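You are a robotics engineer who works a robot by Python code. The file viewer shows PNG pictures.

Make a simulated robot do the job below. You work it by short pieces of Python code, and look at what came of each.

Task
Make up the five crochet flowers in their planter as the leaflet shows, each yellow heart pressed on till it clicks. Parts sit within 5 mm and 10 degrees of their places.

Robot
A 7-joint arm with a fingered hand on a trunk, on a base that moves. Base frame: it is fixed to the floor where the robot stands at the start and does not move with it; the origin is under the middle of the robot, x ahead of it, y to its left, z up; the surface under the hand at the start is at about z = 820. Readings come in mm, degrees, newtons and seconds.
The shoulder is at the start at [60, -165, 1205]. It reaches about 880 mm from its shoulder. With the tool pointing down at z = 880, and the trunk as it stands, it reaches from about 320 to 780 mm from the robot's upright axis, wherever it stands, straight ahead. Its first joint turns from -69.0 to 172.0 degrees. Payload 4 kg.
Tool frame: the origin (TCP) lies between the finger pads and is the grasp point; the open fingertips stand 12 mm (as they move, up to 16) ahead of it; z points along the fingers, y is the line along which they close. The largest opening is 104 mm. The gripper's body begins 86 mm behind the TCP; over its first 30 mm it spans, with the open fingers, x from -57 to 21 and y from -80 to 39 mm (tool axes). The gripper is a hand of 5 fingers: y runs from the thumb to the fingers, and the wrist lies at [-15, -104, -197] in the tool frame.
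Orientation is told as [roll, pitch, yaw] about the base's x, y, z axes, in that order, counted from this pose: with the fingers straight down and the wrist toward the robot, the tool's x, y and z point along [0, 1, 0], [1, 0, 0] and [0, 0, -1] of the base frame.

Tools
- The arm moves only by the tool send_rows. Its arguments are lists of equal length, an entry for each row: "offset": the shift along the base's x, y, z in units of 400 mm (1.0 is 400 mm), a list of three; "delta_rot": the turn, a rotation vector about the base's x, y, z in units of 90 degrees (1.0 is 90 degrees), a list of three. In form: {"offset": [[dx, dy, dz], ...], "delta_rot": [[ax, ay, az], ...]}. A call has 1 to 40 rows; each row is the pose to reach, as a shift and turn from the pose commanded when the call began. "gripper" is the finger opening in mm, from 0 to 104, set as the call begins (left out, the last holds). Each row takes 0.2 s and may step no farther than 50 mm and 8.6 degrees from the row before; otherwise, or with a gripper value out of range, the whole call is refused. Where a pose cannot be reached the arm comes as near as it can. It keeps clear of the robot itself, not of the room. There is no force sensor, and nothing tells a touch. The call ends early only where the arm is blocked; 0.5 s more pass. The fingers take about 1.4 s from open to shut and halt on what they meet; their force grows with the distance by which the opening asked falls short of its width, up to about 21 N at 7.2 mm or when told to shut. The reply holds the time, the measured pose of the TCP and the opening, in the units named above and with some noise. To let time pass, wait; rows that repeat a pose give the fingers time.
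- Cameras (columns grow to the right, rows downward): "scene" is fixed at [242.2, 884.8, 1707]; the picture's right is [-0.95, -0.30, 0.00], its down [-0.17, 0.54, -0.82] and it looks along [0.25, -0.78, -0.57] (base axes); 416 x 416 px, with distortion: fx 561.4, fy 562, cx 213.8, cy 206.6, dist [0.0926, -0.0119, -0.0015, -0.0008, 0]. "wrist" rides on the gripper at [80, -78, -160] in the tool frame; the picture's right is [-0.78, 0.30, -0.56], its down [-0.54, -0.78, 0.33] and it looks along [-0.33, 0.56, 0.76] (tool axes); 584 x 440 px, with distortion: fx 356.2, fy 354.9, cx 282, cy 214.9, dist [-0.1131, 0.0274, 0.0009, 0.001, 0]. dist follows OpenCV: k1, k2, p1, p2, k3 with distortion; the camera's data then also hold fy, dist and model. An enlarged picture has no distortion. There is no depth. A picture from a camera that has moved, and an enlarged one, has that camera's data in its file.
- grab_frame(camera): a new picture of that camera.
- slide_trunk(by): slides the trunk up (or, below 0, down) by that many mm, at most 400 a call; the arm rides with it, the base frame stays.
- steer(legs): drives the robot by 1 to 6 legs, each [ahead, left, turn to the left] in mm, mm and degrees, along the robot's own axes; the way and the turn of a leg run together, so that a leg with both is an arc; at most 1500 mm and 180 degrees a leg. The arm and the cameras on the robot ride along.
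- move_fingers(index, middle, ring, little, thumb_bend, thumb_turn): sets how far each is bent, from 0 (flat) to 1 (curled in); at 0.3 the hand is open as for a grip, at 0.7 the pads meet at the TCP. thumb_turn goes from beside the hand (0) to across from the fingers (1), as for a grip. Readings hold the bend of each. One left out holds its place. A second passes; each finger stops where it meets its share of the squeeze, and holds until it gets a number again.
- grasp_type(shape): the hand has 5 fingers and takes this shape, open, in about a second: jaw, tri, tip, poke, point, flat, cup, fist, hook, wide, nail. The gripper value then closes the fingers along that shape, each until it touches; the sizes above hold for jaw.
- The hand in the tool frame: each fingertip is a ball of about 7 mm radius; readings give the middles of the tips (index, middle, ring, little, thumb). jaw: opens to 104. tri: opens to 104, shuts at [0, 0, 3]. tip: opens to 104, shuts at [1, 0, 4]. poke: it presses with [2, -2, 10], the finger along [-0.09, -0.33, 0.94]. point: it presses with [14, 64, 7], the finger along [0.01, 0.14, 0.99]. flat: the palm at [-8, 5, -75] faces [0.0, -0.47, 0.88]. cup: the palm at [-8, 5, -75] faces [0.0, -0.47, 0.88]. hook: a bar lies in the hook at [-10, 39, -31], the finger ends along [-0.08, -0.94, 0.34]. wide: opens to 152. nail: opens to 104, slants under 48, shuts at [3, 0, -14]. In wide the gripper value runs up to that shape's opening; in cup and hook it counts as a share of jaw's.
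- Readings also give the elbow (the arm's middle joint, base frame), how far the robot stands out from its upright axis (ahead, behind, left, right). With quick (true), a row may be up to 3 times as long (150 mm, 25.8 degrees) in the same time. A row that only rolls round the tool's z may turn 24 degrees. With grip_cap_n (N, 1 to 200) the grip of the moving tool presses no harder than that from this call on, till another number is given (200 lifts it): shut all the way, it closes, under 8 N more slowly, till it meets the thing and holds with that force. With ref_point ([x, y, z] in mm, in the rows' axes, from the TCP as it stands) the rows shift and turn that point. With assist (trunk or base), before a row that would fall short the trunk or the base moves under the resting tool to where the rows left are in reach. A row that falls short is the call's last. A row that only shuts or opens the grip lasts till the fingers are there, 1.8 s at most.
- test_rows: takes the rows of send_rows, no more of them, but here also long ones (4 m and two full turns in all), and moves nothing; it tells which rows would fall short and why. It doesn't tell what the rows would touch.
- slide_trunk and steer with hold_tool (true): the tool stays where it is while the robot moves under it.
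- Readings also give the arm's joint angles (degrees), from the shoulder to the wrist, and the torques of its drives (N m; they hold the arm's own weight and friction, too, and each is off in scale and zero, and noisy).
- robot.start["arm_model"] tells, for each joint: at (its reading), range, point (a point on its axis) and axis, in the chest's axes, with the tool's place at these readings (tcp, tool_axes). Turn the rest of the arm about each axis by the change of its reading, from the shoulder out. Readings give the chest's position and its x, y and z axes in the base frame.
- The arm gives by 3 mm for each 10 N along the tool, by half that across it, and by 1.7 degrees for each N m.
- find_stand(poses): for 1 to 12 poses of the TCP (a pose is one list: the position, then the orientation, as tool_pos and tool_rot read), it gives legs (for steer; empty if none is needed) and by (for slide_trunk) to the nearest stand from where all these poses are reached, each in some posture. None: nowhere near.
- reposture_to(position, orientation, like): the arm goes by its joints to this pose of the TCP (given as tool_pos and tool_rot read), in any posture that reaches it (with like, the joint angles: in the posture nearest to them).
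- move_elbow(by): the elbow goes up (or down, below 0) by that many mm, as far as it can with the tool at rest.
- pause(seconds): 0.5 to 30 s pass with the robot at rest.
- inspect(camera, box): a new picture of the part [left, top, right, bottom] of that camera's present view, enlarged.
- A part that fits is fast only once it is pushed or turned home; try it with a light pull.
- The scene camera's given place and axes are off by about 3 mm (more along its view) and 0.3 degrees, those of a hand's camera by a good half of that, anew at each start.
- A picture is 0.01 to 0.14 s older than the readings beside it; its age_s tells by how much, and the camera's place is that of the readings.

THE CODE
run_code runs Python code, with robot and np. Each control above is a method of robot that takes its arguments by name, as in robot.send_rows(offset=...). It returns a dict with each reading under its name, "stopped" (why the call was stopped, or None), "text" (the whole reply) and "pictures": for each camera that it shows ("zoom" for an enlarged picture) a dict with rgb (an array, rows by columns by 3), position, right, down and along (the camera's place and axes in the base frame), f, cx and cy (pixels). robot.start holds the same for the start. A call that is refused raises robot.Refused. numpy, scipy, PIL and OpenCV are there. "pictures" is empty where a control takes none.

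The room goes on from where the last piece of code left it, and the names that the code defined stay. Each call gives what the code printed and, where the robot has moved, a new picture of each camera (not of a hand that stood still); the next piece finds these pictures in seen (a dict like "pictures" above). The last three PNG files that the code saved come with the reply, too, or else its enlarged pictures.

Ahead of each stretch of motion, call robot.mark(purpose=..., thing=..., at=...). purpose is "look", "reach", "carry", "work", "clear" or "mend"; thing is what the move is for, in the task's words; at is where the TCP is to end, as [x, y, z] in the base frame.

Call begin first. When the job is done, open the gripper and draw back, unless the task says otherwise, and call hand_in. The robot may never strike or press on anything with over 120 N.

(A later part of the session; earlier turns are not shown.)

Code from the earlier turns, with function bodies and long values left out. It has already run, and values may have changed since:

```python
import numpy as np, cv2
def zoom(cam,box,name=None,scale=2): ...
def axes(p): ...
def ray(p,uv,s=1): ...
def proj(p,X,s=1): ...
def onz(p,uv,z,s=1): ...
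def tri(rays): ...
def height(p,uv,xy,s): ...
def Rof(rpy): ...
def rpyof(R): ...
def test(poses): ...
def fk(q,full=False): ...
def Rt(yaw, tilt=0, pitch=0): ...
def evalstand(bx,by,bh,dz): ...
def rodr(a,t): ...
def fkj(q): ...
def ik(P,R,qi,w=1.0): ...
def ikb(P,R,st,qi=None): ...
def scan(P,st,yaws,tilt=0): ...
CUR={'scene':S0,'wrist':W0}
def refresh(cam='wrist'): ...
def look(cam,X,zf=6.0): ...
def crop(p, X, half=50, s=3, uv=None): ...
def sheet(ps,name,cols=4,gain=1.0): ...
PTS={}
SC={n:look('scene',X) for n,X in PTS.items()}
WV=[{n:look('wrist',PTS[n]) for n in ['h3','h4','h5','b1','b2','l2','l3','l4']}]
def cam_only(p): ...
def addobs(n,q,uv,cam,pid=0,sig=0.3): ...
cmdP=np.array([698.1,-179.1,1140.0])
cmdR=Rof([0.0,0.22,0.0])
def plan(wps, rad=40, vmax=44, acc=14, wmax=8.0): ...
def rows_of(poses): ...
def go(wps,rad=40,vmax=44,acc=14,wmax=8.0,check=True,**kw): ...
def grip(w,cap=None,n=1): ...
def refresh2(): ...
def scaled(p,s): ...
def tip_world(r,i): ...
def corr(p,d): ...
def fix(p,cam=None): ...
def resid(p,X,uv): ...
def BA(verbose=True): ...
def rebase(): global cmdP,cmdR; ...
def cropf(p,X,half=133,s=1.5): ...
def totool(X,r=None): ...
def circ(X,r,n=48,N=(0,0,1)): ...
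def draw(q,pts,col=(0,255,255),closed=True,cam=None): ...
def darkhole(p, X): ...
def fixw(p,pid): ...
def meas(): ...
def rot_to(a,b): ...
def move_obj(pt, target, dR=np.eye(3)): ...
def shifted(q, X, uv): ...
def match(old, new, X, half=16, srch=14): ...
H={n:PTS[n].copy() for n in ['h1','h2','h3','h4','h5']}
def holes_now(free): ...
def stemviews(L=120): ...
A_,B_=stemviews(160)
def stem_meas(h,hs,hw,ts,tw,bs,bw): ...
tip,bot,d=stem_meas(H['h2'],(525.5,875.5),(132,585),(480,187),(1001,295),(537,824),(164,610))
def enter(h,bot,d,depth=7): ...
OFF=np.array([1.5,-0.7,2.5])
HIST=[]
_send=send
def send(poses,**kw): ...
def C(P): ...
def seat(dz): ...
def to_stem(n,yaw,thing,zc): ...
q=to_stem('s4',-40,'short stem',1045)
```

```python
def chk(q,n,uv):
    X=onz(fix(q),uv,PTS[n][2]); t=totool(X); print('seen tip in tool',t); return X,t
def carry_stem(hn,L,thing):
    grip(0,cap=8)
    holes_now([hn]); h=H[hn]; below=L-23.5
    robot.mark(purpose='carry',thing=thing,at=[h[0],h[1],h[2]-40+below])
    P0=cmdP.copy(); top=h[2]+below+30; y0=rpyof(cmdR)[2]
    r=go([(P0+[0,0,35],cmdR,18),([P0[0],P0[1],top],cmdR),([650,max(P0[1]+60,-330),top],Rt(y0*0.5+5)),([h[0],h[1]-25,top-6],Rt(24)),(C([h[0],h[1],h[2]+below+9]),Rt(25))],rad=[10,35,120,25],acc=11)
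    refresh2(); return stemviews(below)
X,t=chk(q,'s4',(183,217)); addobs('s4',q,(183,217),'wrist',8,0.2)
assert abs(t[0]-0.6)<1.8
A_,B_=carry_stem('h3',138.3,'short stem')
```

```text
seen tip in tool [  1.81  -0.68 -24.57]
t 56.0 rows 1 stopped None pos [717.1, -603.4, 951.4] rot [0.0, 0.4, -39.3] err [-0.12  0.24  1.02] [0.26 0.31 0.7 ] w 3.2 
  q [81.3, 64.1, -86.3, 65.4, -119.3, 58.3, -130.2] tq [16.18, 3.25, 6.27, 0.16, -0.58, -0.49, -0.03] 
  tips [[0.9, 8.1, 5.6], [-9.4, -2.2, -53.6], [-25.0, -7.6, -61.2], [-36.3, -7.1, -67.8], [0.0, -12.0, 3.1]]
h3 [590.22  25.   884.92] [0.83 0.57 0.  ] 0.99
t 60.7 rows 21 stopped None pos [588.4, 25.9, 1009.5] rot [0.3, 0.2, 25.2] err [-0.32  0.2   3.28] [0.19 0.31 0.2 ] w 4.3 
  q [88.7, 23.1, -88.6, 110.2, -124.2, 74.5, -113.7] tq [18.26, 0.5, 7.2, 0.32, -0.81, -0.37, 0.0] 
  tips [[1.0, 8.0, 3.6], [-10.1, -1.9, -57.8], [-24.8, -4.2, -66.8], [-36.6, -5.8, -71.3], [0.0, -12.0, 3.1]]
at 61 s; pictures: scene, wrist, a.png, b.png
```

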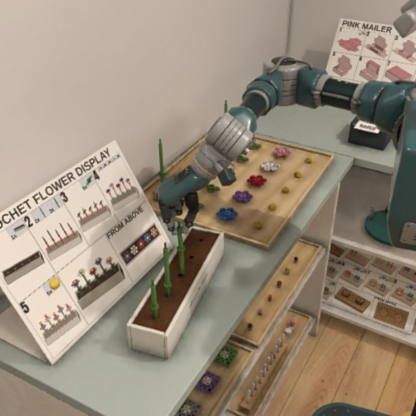

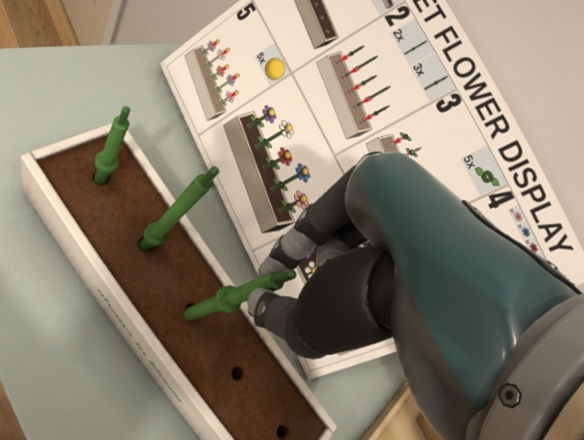

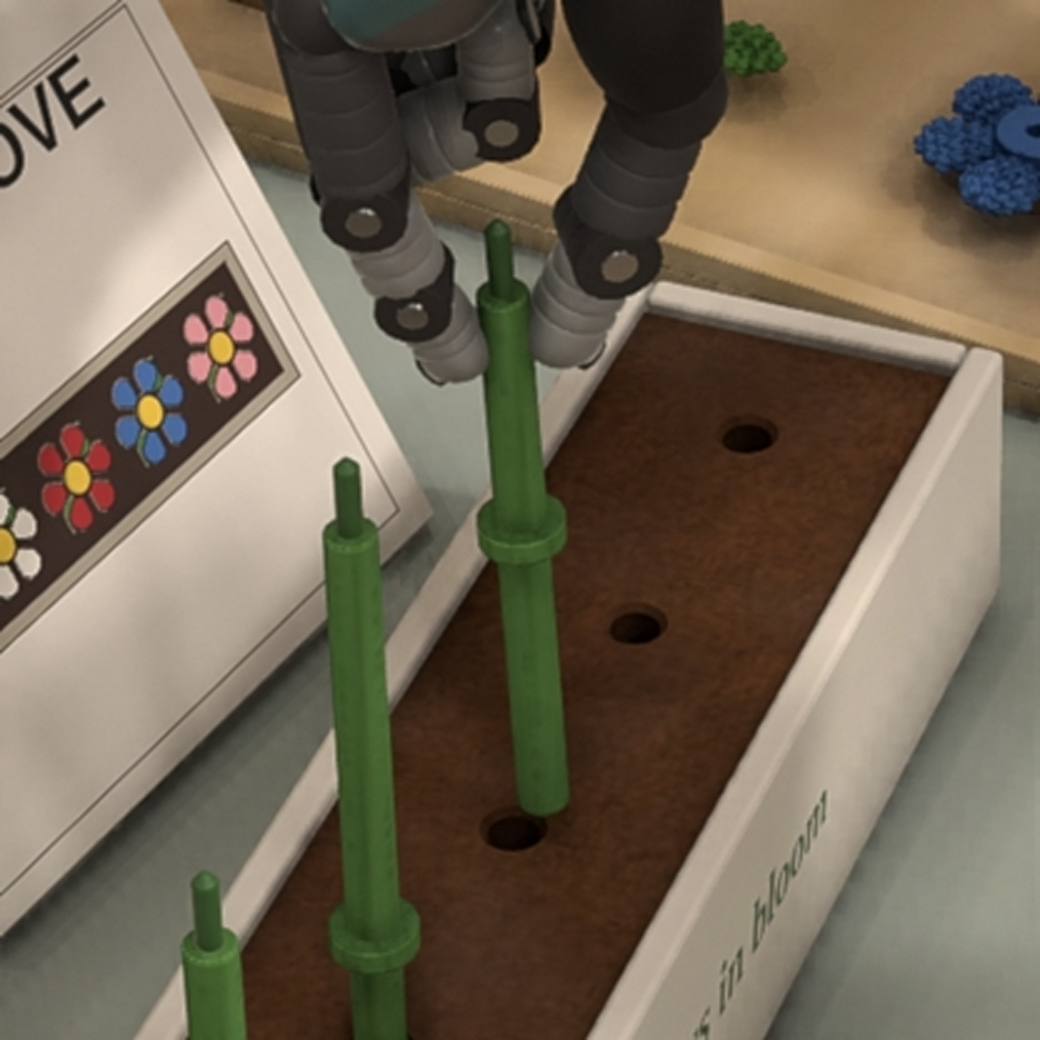

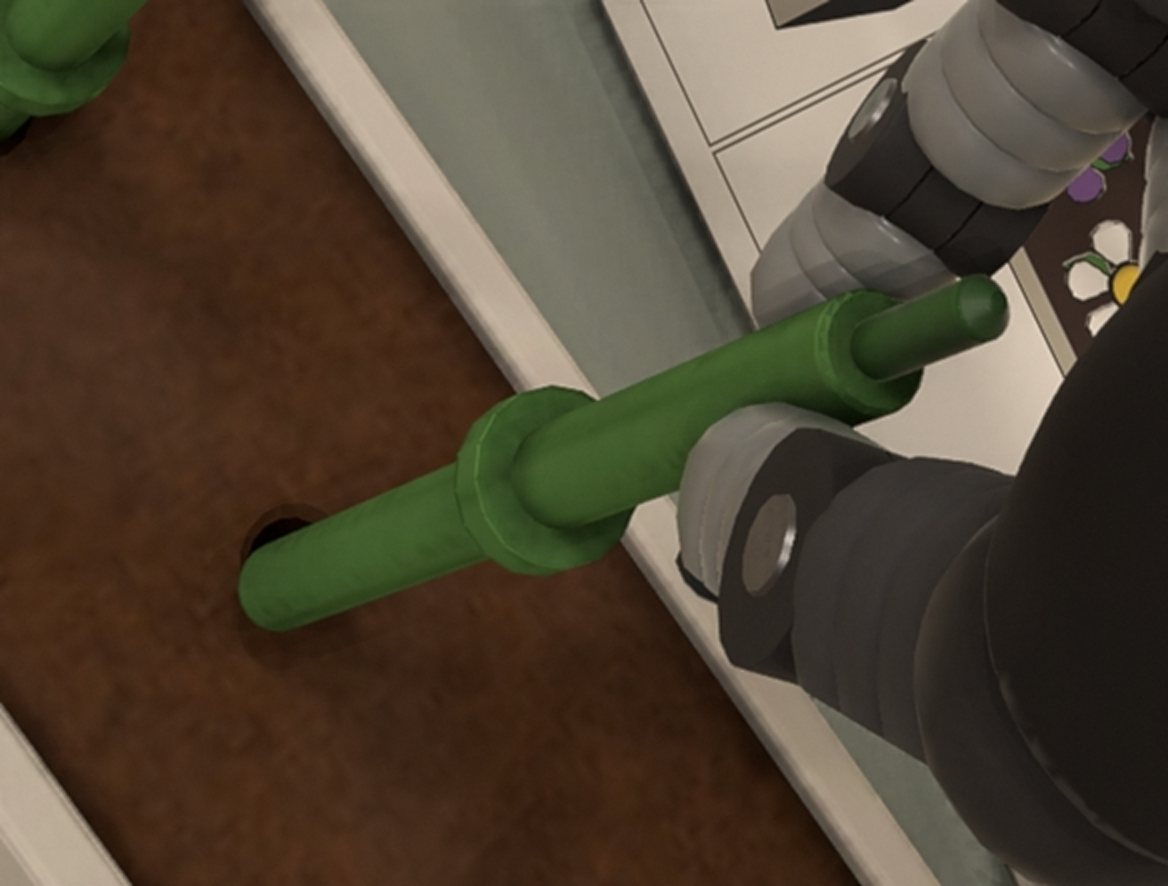

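```python
tip,bot,d=stem_meas(H['h3'],(514,830),(291,556),(497,221),(1000,307),(544,798),(277,589))
enter(H['h3'],bot,d)
```

```text
hole px off [0.25 1.43] [-2.26  1.81]
tip [ 588.54   24.48 1032.09] [0.05, 0.05] bot [583.59  24.37 894.24] [0.33, 0.33] L 137.93399823119393 d [ 2.06  0.05 57.26] bot-h [-6.63 -0.63  9.33] tool [ -1.22  -0.56 -22.59] [  0.06  -4.6  115.28]
t 61.8 rows 4 stopped None pos [590.5, 26.2, 992.5] rot [-0.7, -1.5, 25.3] err [-0.7  -0.04  2.51] [-0.05  0.4   0.29] w 4.3 
  q [87.2, 22.9, -90.4, 110.8, -128.6, 73.6, -112.2] tq [18.25, 0.85, 7.29, 0.62, -0.87, -0.32, 0.01] 
  tips [[1.0, 8.0, 3.6], [-10.1, -1.9, -57.8], [-24.8, -4.2, -66.8], [-36.6, -5.8, -71.3], [0.0, -12.0, 3.1]]
at 62 s; pictures: scene, wrist, a.png
```

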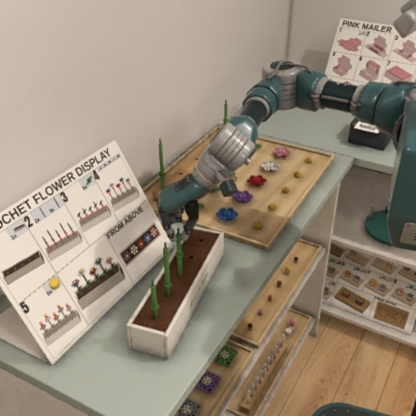

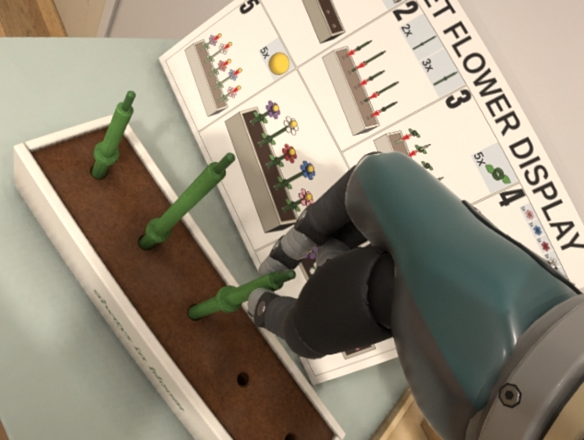

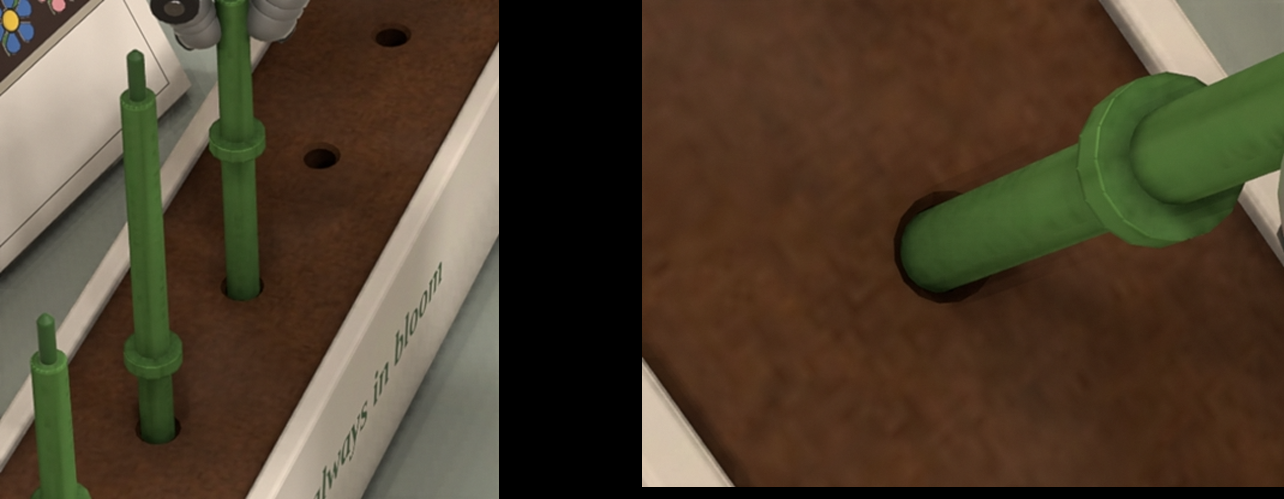

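```python
seat(33.5)
q=to_stem('s1',-15,'long stem',1050)
```

```text
t 63.0 rows 4 stopped None pos [591.6, 24.9, 962.0] rot [-0.7, -1.6, 25.2] err [ 0.4  -1.34  5.51] [-0.    0.31  0.19] w 4.1 
  q [84.2, 23.1, -92.7, 110.0, -132.8, 71.3, -111.3] tq [15.29, 0.48, 4.97, 0.31, -0.45, -0.14, -0.09] 
  tips [[1.0, 8.0, 3.6], [-10.1, -1.9, -57.8], [-24.8, -4.2, -66.8], [-36.6, -5.8, -71.3], [0.0, -12.0, 3.1]]
t 64.7 rows 1 stopped None pos [591.8, 24.5, 959.0] rot [-0.7, -1.5, 25.3] err [ 0.6  -1.74  2.51] [-0.05  0.4   0.29] w 25.9 
  q [84.1, 23.1, -92.8, 110.0, -132.9, 71.2, -111.2] tq [18.19, 0.32, 6.89, 0.9, -0.78, -0.3, -0.05] 
  tips [[0.2, 19.2, 3.7], [-9.2, -5.6, -49.6], [-25.4, -6.4, -56.5], [-37.5, -6.6, -62.7], [-0.3, -19.3, 2.5]]
t 68.3 rows 16 stopped None pos [771.1, -323.7, 990.4] rot [0.0, 0.1, -14.8] err [1.34 0.24 0.34] [0.03 0.1  0.2 ] w 25.9 
  q [86.0, 47.1, -86.6, 81.3, -122.6, 66.8, -124.9] tq [19.69, 0.56, 7.06, 0.6, -0.71, -0.54, 0.02] 
  tips [[0.2, 19.2, 3.7], [-8.1, -3.4, -47.4], [-25.4, -6.4, -56.5], [-36.1, -8.1, -62.3], [-0.3, -19.3, 2.5]]
tip in tool [ -0.26  -0.44 -25.16]
at 68 s; pictures: scene, wrist, b.png
```

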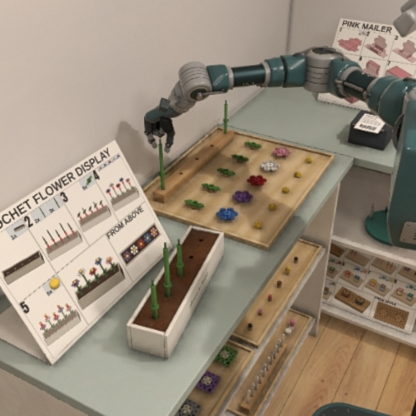

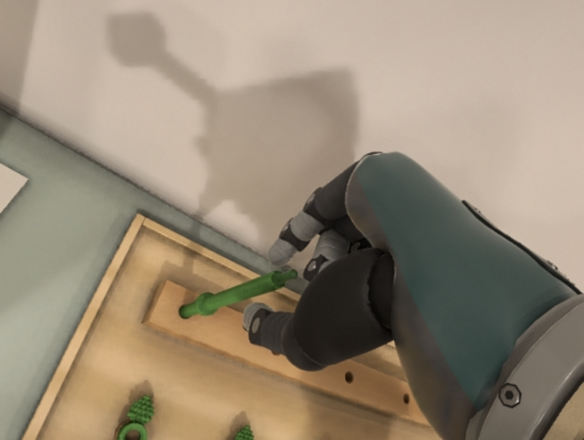

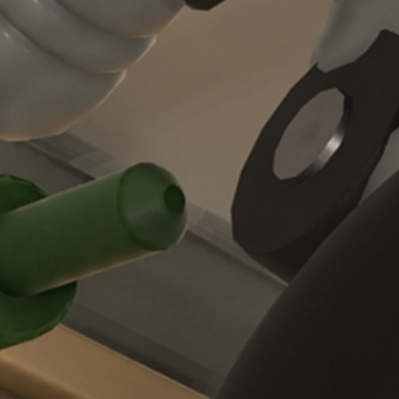

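```python
X,t=chk(q,'s1',(174,198)); addobs('s1',q,(174,198),'wrist',9,0.2)
assert abs(t[0]-0.6)<1.8
A_,B_=carry_stem('h4',178.3,'long stem')
```

```text
seen tip in tool [  1.35  -1.2  -25.16]
t 69.6 rows 1 stopped None pos [771.2, -323.5, 990.9] rot [0.0, 0.1, -14.8] err [1.44 0.44 0.84] [0.03 0.1  0.2 ] w 7.1 
  q [86.0, 47.1, -86.6, 81.3, -122.6, 66.8, -124.9] tq [19.16, 0.84, 6.95, 0.45, -0.67, -0.53, -0.04] 
  tips [[1.2, 9.5, 4.1], [-7.8, -3.8, -49.0], [-25.4, -7.1, -57.2], [-36.1, -7.6, -64.0], [-0.1, -9.7, 3.5]]
h4 [588.42 -40.82 884.91] [0.57 0.63 0.  ] 0.98
t 72.9 rows 14 stopped None pos [587.4, -43.0, 1048.1] rot [0.2, 0.4, 25.1] err [ 0.48 -2.88  1.89] [0.01 0.45 0.1 ] w 8.3 
  q [93.4, 34.5, -85.7, 116.1, -116.0, 74.6, -120.0] tq [17.23, 0.86, 7.0, -0.72, -0.67, -0.42, -0.11] 
  tips [[1.2, 9.5, 4.1], [-7.4, -2.0, -58.8], [-24.9, -4.3, -65.3], [-37.4, -6.2, -71.4], [0.2, -10.1, 2.0]]
at 73 s; pictures: scene, wrist, a.png, b.png
```

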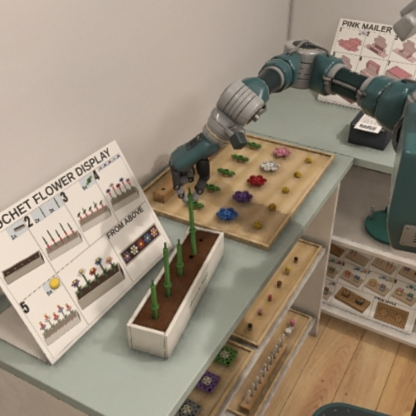

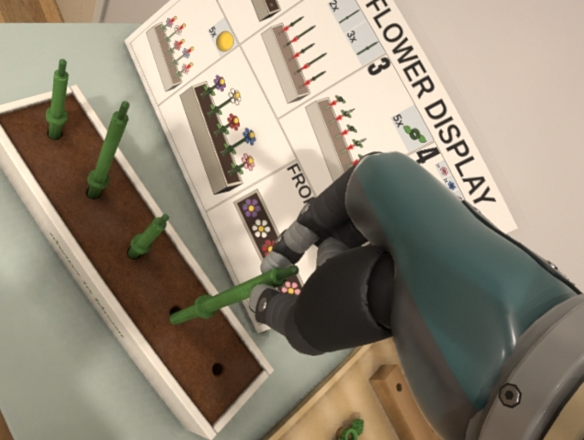

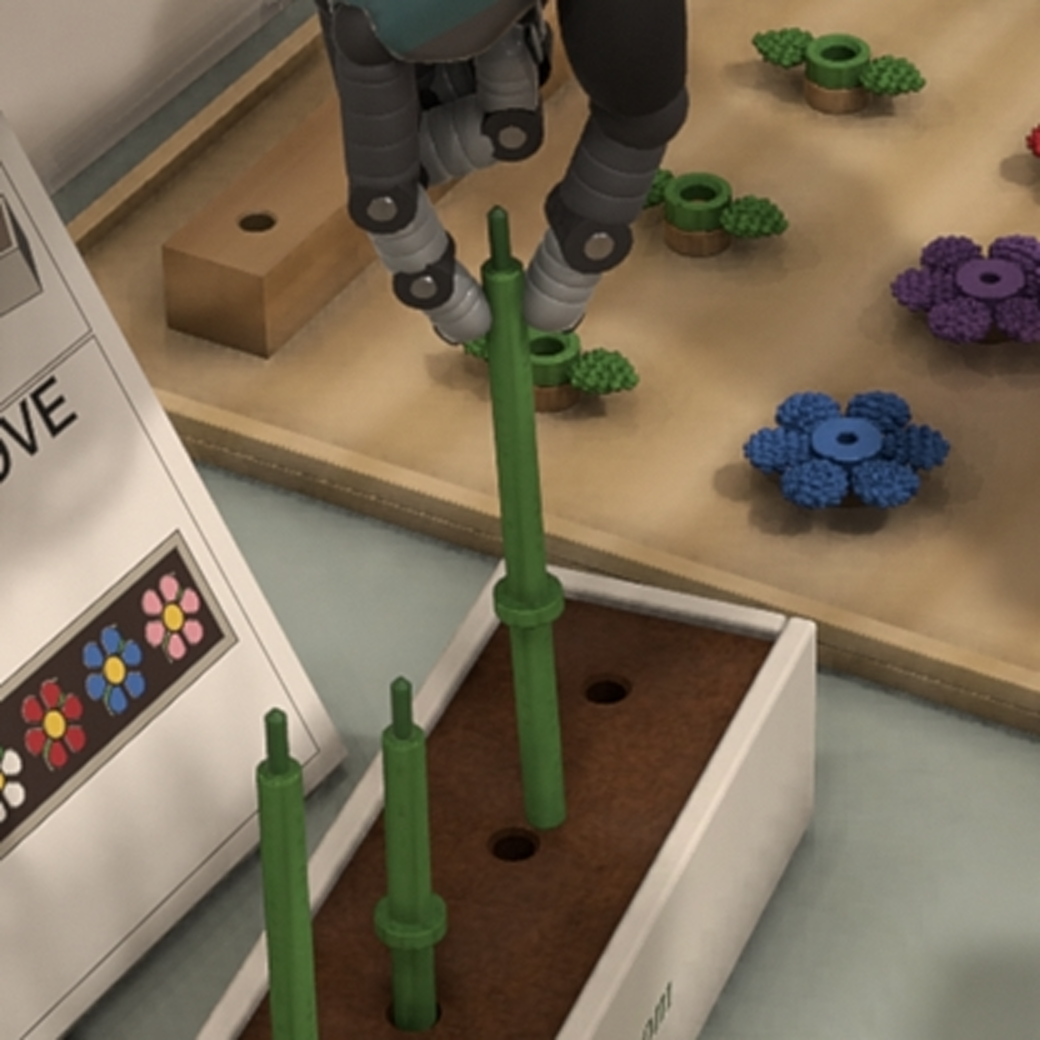

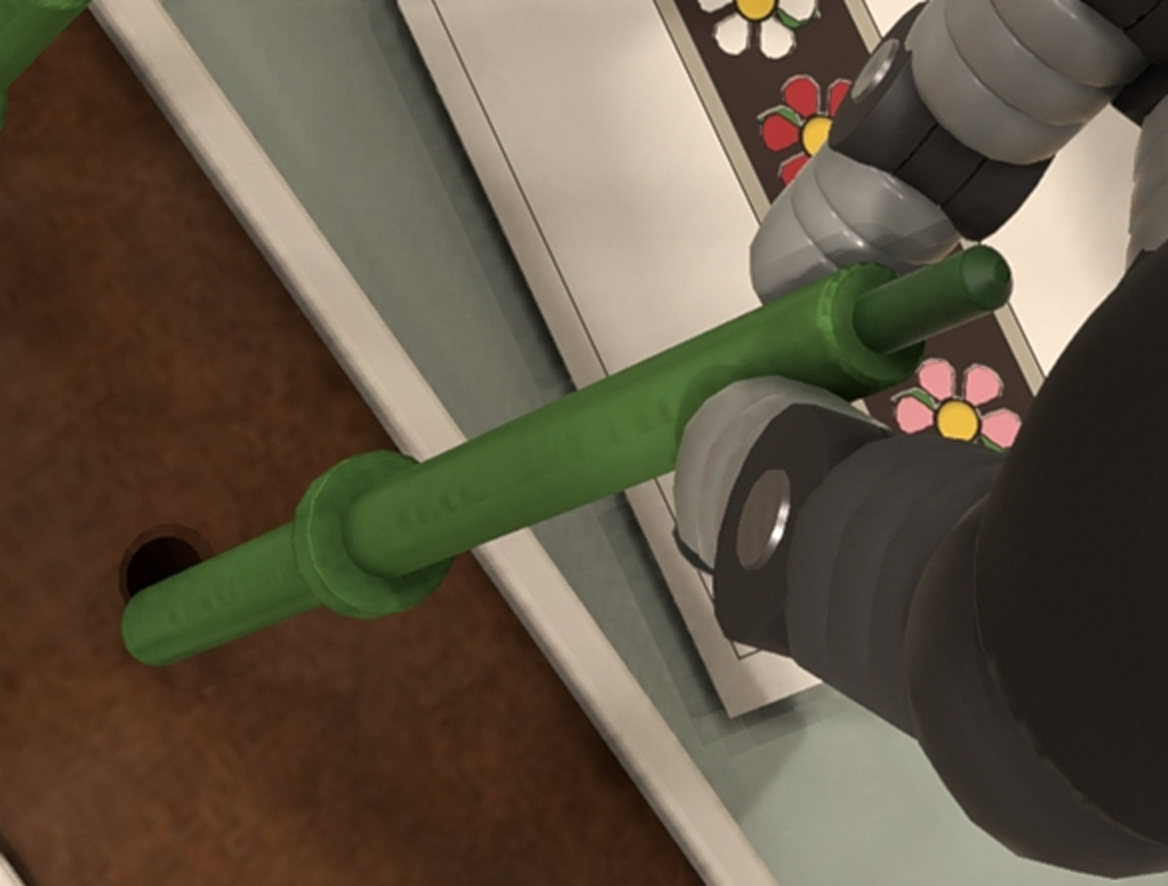

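```python
tip,bot,d=stem_meas(H['h4'],(514.5,844),(167,572),(497,208),(1004,276),(546,816),(157,628))
enter(H['h4'],bot,d)
```

```text
hole px off [ 0.69 -0.81] [-3.05 -0.97]
tip [ 589.02  -42.45 1070.73] [0.26, 0.26] bot [581.1  -44.67 892.51] [0.28, 0.28] L 178.4086075840367 d [ 2.54  0.72 57.24] bot-h [-7.33 -3.85  7.61] tool [ -0.11   1.54 -22.64] [  0.61  -5.33 155.63]
t 74.0 rows 4 stopped None pos [587.3, -40.3, 1033.7] rot [-0.2, -2.3, 25.6] err [-0.04 -2.09  1.97] [0.07 0.38 0.6 ] w 7.9 
  q [91.5, 34.9, -87.0, 118.1, -121.5, 72.9, -117.9] tq [17.44, 0.86, 6.94, -0.16, -0.82, -0.51, 0.01] 
  tips [[1.2, 9.5, 4.1], [-7.4, -2.0, -58.8], [-24.9, -4.3, -65.3], [-37.4, -6.2, -71.4], [1.2, -10.3, 2.7]]
at 74 s; pictures: scene, wrist, a.png
```

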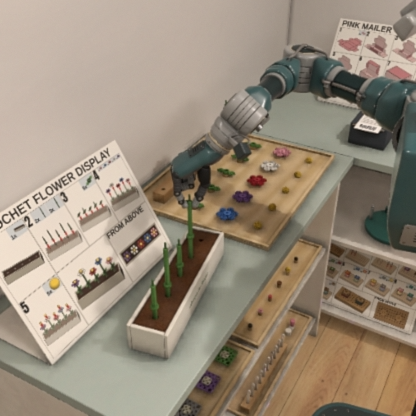

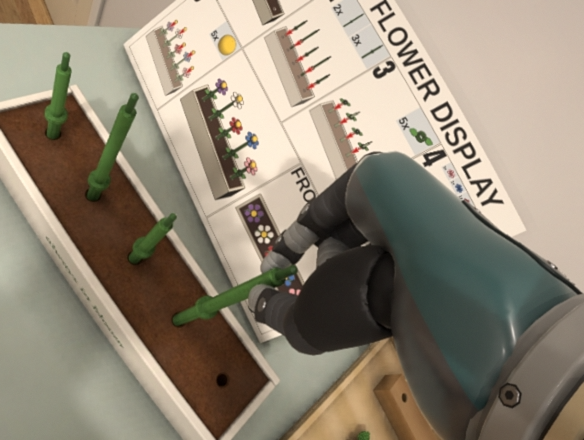

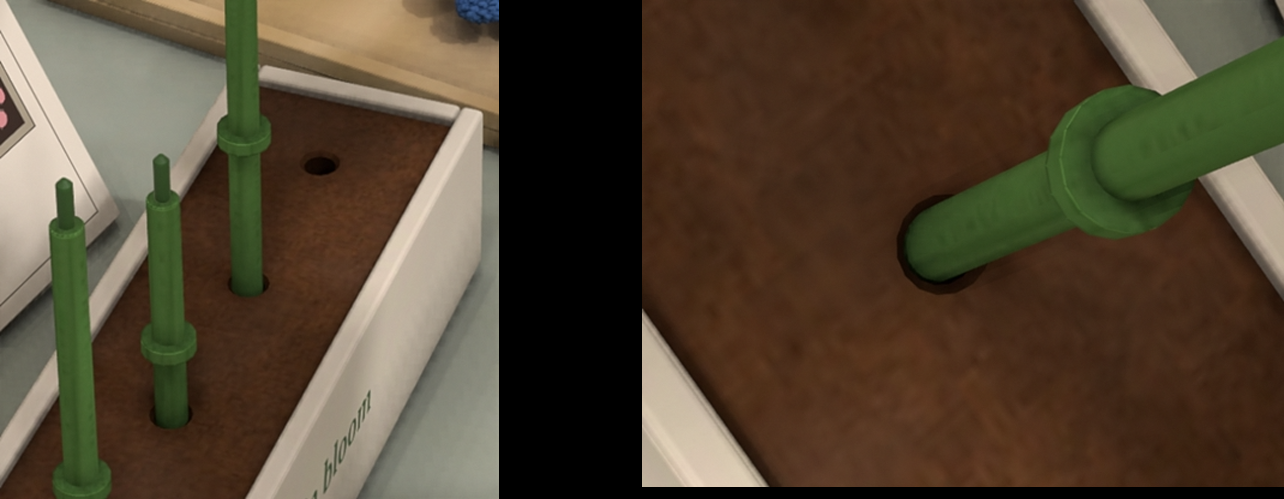

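```python
BA(False); print(PTS['s5'],PTS['s4'])
seat(34)
q=to_stem('s5',-50,'short stem',1045)
```

```text
known [-0.29 -0.1 ]
  known [-0.76 -1.97]
  known [-1.13  0.37]
  known [ 0.8  -0.91]
  known [-0.56  0.63]
  known [ 0.25 -0.06]
  known [ 0.01 -1.29]
  known [1.15 1.41]
  known [1.39 1.8 ]
cost 52.72632418286138 n 68
scene [-0.23 -0.11  0.92 -0.    0.06 -0.12] wrist [ 1.41 -0.3  -1.22  0.25  0.08  0.21] [0.7  0.51 1.23 0.1  0.09 0.09]
[ 700.84 -695.71  976.48] [ 717.88 -601.67  976.51]
t 75.2 rows 4 stopped None pos [588.1, -40.2, 1001.1] rot [-0.2, -2.3, 25.6] err [ 0.76 -1.99  3.37] [0.07 0.38 0.6 ] w 7.9 
  q [88.1, 34.9, -89.3, 118.0, -126.4, 70.7, -116.7] tq [16.27, 0.45, 6.03, 0.56, -0.6, -0.38, -0.06] 
  tips [[1.2, 9.5, 4.1], [-7.4, -2.0, -58.8], [-24.9, -4.3, -65.3], [-37.4, -6.2, -71.4], [1.2, -10.3, 2.7]]
t 76.7 rows 1 stopped None pos [587.0, -39.3, 1000.4] rot [-0.2, -2.3, 25.6] err [-0.34 -1.09  2.67] [0.07 0.38 0.6 ] w 26.1 
  q [88.0, 35.0, -89.3, 118.2, -126.6, 70.7, -116.6] tq [16.89, 0.7, 6.88, 0.26, -0.75, -0.37, -0.05] 
  tips [[0.2, 18.6, 3.1], [-8.7, -3.1, -48.8], [-24.9, -6.1, -57.0], [-36.8, -7.3, -64.6], [1.0, -19.8, 3.1]]
t 81.9 rows 23 stopped None pos [699.5, -696.9, 954.0] rot [0.1, 0.1, -49.8] err [ 0.11 -0.89  3.02] [ 0.14 -0.01  0.2 ] w 26.3 
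  q [81.8, 62.7, -86.3, 49.1, -115.8, 56.0, -135.1] tq [16.42, 3.23, 5.01, 0.32, -0.56, -0.45, -0.02] 
  tips [[0.2, 18.6, 3.1], [-8.6, -4.0, -48.1], [-25.2, -7.7, -56.1], [-36.4, -7.2, -62.2], [1.0, -19.8, 3.1]]
tip in tool [  1.83  -0.08 -22.48]
at 82 s; pictures: scene, wrist, b.png
```

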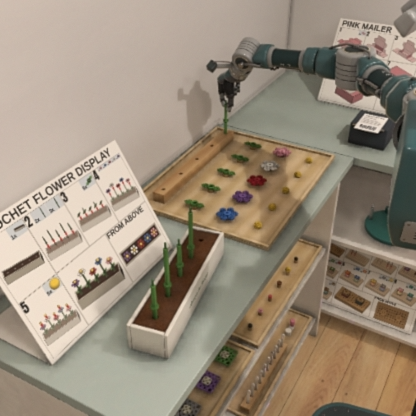

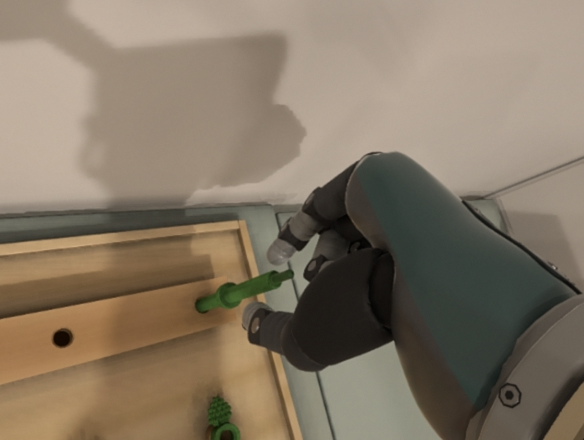

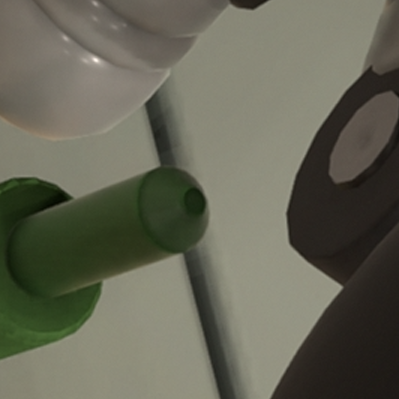

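```python
X,t=chk(q,'s5',(194,201)); addobs('s5',q,(194,201),'wrist',10,0.2)
assert abs(t[0]-0.6)<2
def carry_stem(hn,L,thing):
    grip(0,cap=8)
    holes_now([hn]); h=H[hn]; below=L-23
    robot.mark(purpose='carry',thing=thing,at=[h[0],h[1],h[2]-40+below])
    P0=cmdP.copy(); top=h[2]+below+30; y0=rpyof(cmdR)[2]
    R=Rt(25); R=rot_to(R@np.array([-0.005,0.03,-1]),[0,0,1])@R
    r=go([(P0+[0,0,35],cmdR,18),([P0[0],P0[1],top],cmdR),([630,max(P0[1]+60,-400),top],Rt(y0*0.5+5)),([h[0],h[1]-25,top-6],R),(C([h[0]+1,h[1],h[2]+below+9]),R)],rad=[10,35,120,25],acc=11)
    refresh2(); return stemviews(below)
A_,B_=carry_stem('h5',138.3,'short stem')
```

```text
seen tip in tool [  2.13  -0.32 -22.48]
t 83.6 rows 1 stopped None pos [699.5, -696.9, 954.2] rot [0.1, 0.1, -49.8] err [ 0.11 -0.89  3.22] [ 0.14 -0.01  0.2 ] w 7.1 
  q [81.8, 62.7, -86.3, 49.1, -115.9, 56.1, -135.0] tq [15.96, 3.2, 5.18, 0.27, -0.5, -0.56, -0.03] 
  tips [[2.1, 9.4, 4.7], [-8.3, -3.3, -53.3], [-25.4, -7.7, -59.6], [-36.0, -8.2, -66.4], [0.3, -11.4, 1.8]]
h5 [ 585.96 -106.17  885.86] [0.19 0.51 0.  ] 0.97
t 88.1 rows 20 stopped None pos [586.8, -106.6, 1011.0] rot [0.0, -1.4, 25.5] err [ 1.34 -1.13  3.34] [0.12 0.41 0.5 ] w 7.2 
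  q [87.9, 46.6, -87.9, 121.8, -122.0, 67.5, -124.4] tq [15.28, 1.21, 6.8, 0.26, -0.67, -0.53, -0.02] 
  tips [[2.4, 7.4, 4.0], [-7.4, -2.2, -59.6], [-25.7, -5.8, -66.7], [-36.8, -5.5, -70.7], [0.7, -10.0, 2.5]]
at 88 s; pictures: scene, wrist, a.png, b.png
```

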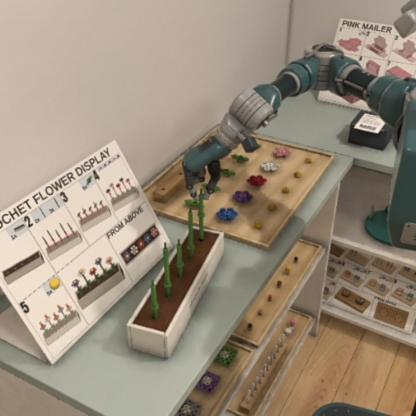

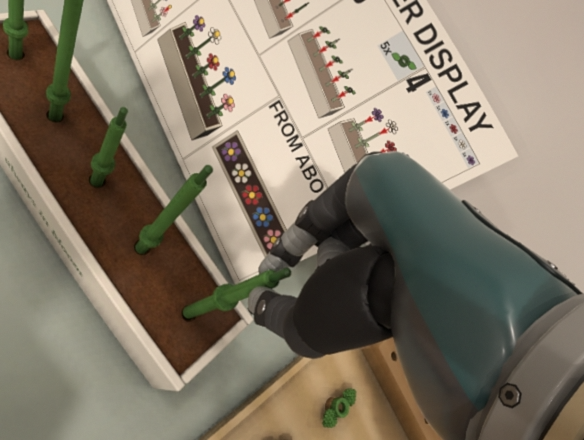

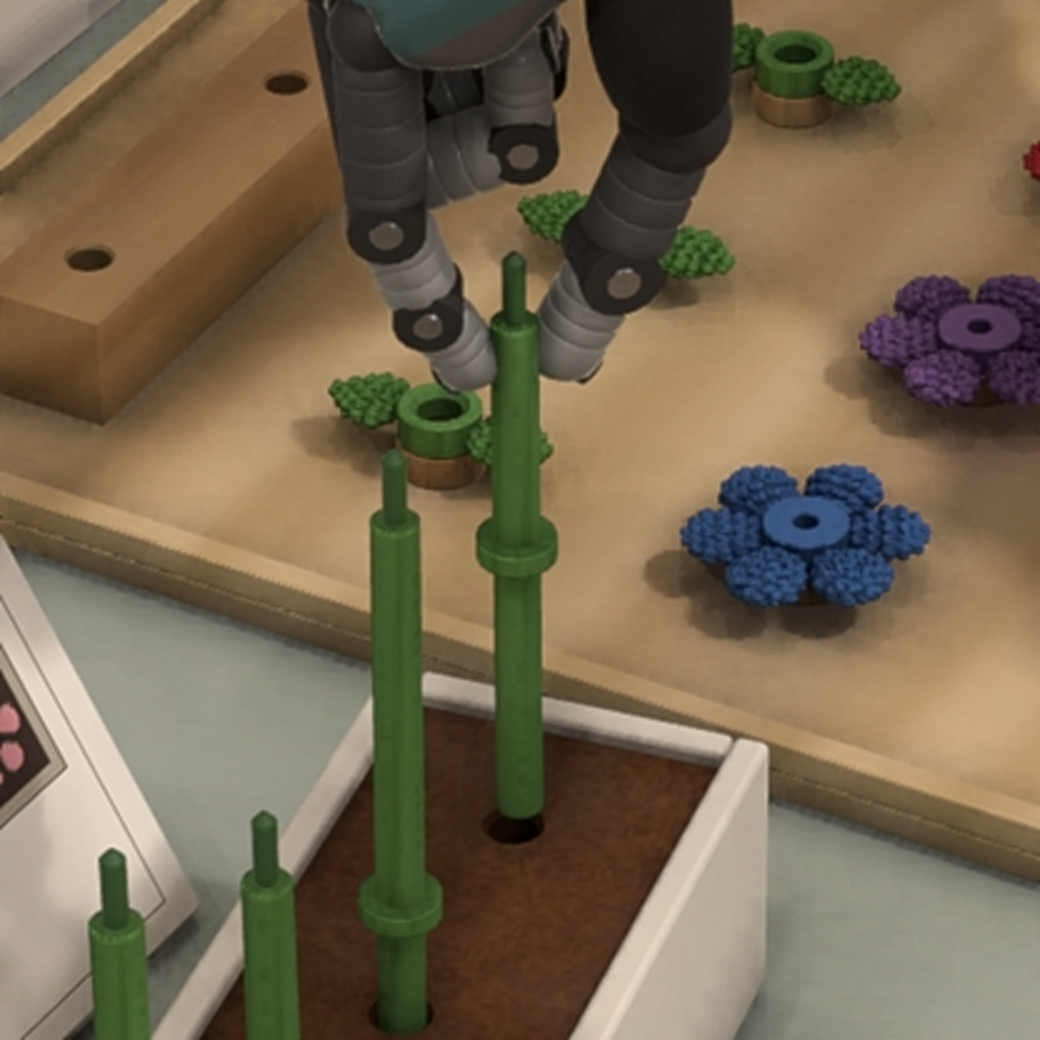

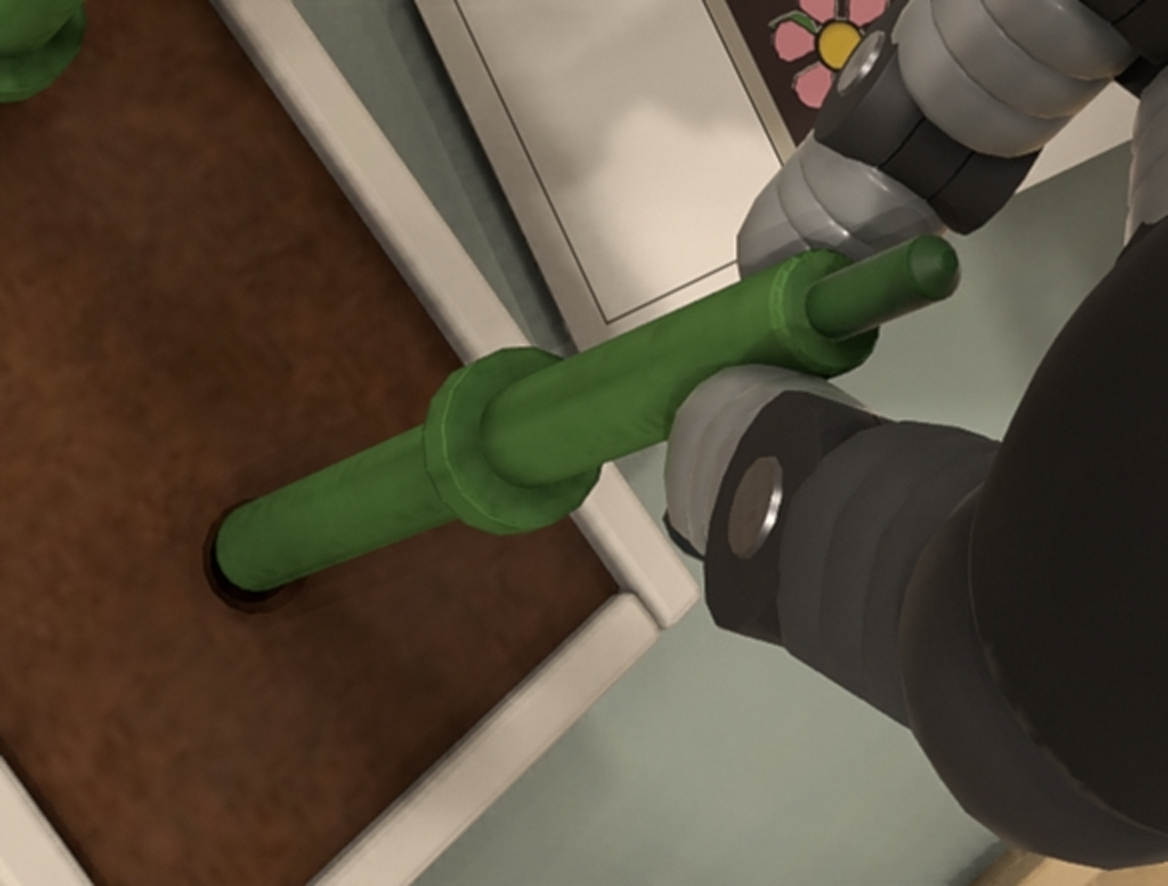

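```python
tip,bot,d=stem_meas(H['h5'],(515,825),(256,558),(513,253),(952,265),(519,806),(254,549))
enter(H['h5'],bot,d)
```

```text
hole px off [ 1.14 -0.07] [ 0.08 -8.77]
tip [ 584.09 -104.22 1031.37] [0.03, 0.03] bot [ 584.13 -104.36  892.57] [0.26, 0.26] L 138.79196604297448 d [-0.02  0.05 57.3 ] bot-h [-1.83  1.81  6.72] tool [  3.31  -0.92 -20.39] [  3.17  -4.33 118.36]
t 89.2 rows 3 stopped None pos [587.5, -109.3, 995.3] rot [0.0, -1.5, 25.4] err [ 0.18 -1.9   1.37] [0.11 0.3  0.4 ] w 7.2 
  q [86.4, 46.8, -88.6, 121.2, -123.8, 66.2, -124.4] tq [15.59, 0.37, 6.54, 0.22, -0.71, -0.58, -0.05] 
  tips [[2.4, 7.4, 4.0], [-7.4, -2.2, -59.6], [-25.7, -5.8, -66.7], [-36.8, -5.5, -70.7], [0.7, -10.0, 2.5]]
at 89 s; pictures: scene, wrist, a.png
```

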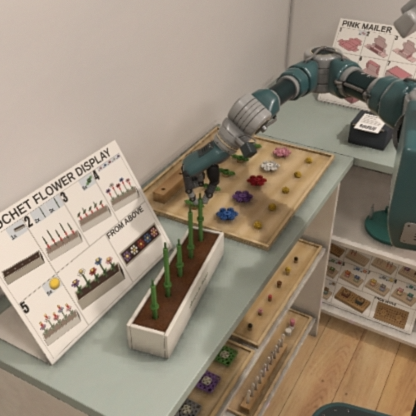

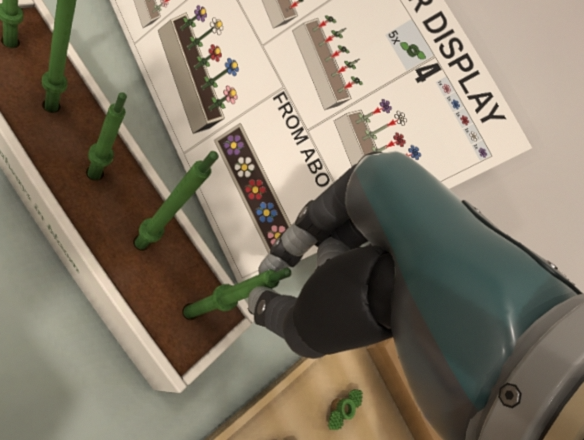

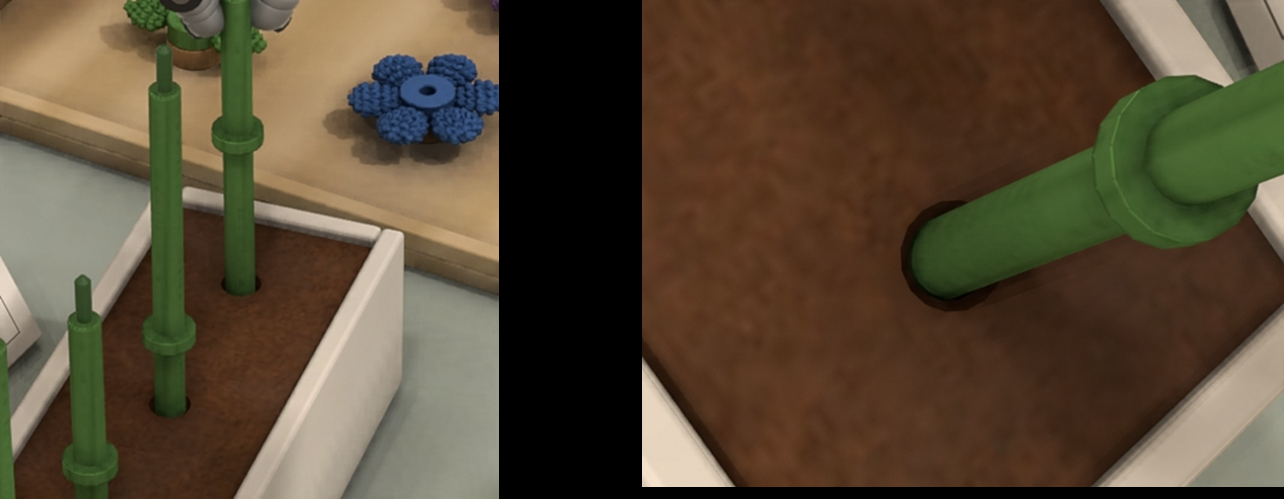

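```python
seat(32.5); refresh2()
holes_now(['h5'])
# planter holes in the present calibration (shift measured earlier)
for n,dv in {'h1':(1.45,0.45),'h2':(1.15,0.47),'h3':(0.83,0.57),'h4':(0.57,0.63),'h5':(0.19,0.51)}.items(): H[n]=PTS[n]+[dv[0],dv[1],0]
for i in range(1,6): PTS['t%d'%i]=H['h%d'%i]+[0,0,138.5 if i in (2,4) else 98.5]
TS={n:look('scene',PTS[n]) for n in ['t1','t2','t3','t4','t5']}
for n in TS: print(n,proj(CUR['wrist'],PTS[n]))
TW={n:look('wrist',PTS[n]) for n in ['t3','t4','t5','l1']}
sheet([cropf(TS[n],PTS[n],40,3) for n in TS],'a.png',5,1.3)
sheet([cropf(TW[n],PTS[n]) for n in ['t3','t4','t5']],'b.png',3,1.2)
def topview(p,X,half=40,s=8,cam=None):
    # rectified view of the level plane through X: up = +x, left = +y
    g=(np.arange(int(2*half*s))+0.5)/s-half; gy,gx=np.meshgrid(-g,-g)
    P=np.stack([X[0]+gx,X[1]+gy,np.full_like(gx,X[2])],-1).reshape(-1,3)
    uv=proj(p if p.get('fixed') else fix(p,cam),P).reshape(gx.shape+(2,)).astype(np.float32)
    return cv2.remap(p['rgb'],uv[...,0],uv[...,1],cv2.INTER_CUBIC)
sheet([topview(TW['l1'],PTS['l1']-[0,0,3],37,5),topview(WV[0]['l3'],PTS['l3']-[0,0,3],37,5),topview(WV[1]['l2'],PTS['l2']-[0,0,3],37,5)]+[topview(SC[n],PTS[n]-[0,0,3],37,5) for n in ('l1','l3','l5')],'c.png',3,1.3)
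```

```text
t 91.0 rows 4 stopped None pos [587.8, -106.9, 964.0] rot [0.0, -1.5, 25.4] err [0.48 0.5  2.57] [0.11 0.3  0.4 ] w 7.2 
  q [82.6, 46.5, -90.4, 120.9, -129.1, 64.0, -122.8] tq [14.18, 1.39, 5.79, 0.9, -0.46, -0.33, -0.04] 
  tips [[2.4, 7.4, 4.0], [-7.4, -2.2, -59.6], [-25.7, -5.8, -66.7], [-36.8, -5.5, -70.7], [-0.5, -11.0, 2.4]]
t 92.5 rows 1 stopped None pos [586.3, -107.1, 963.2] rot [0.0, -1.5, 25.4] err [-1.02  0.3   1.77] [0.11 0.3  0.4 ] w 24.5 
  q [82.5, 46.5, -90.5, 120.9, -129.2, 64.0, -122.8] tq [16.33, 0.78, 6.8, 0.9, -0.62, -0.43, -0.05] 
  tips [[0.1, 18.9, 5.1], [-8.4, -3.8, -48.2], [-24.3, -6.6, -57.3], [-36.4, -9.5, -61.8], [-0.2, -18.0, 3.1]]
h5 [ 590.63 -104.68  885.86] [4.87 2.01 0.  ] 0.4
t1 [  12.21 -143.97]
t2 [  92.69 -127.28]
t3 [145.33  52.48]
t4 [261.26 113.93]
t5 [294.93 271.51]
at 92 s; pictures: scene, wrist, a.png, b.png, c.png
```

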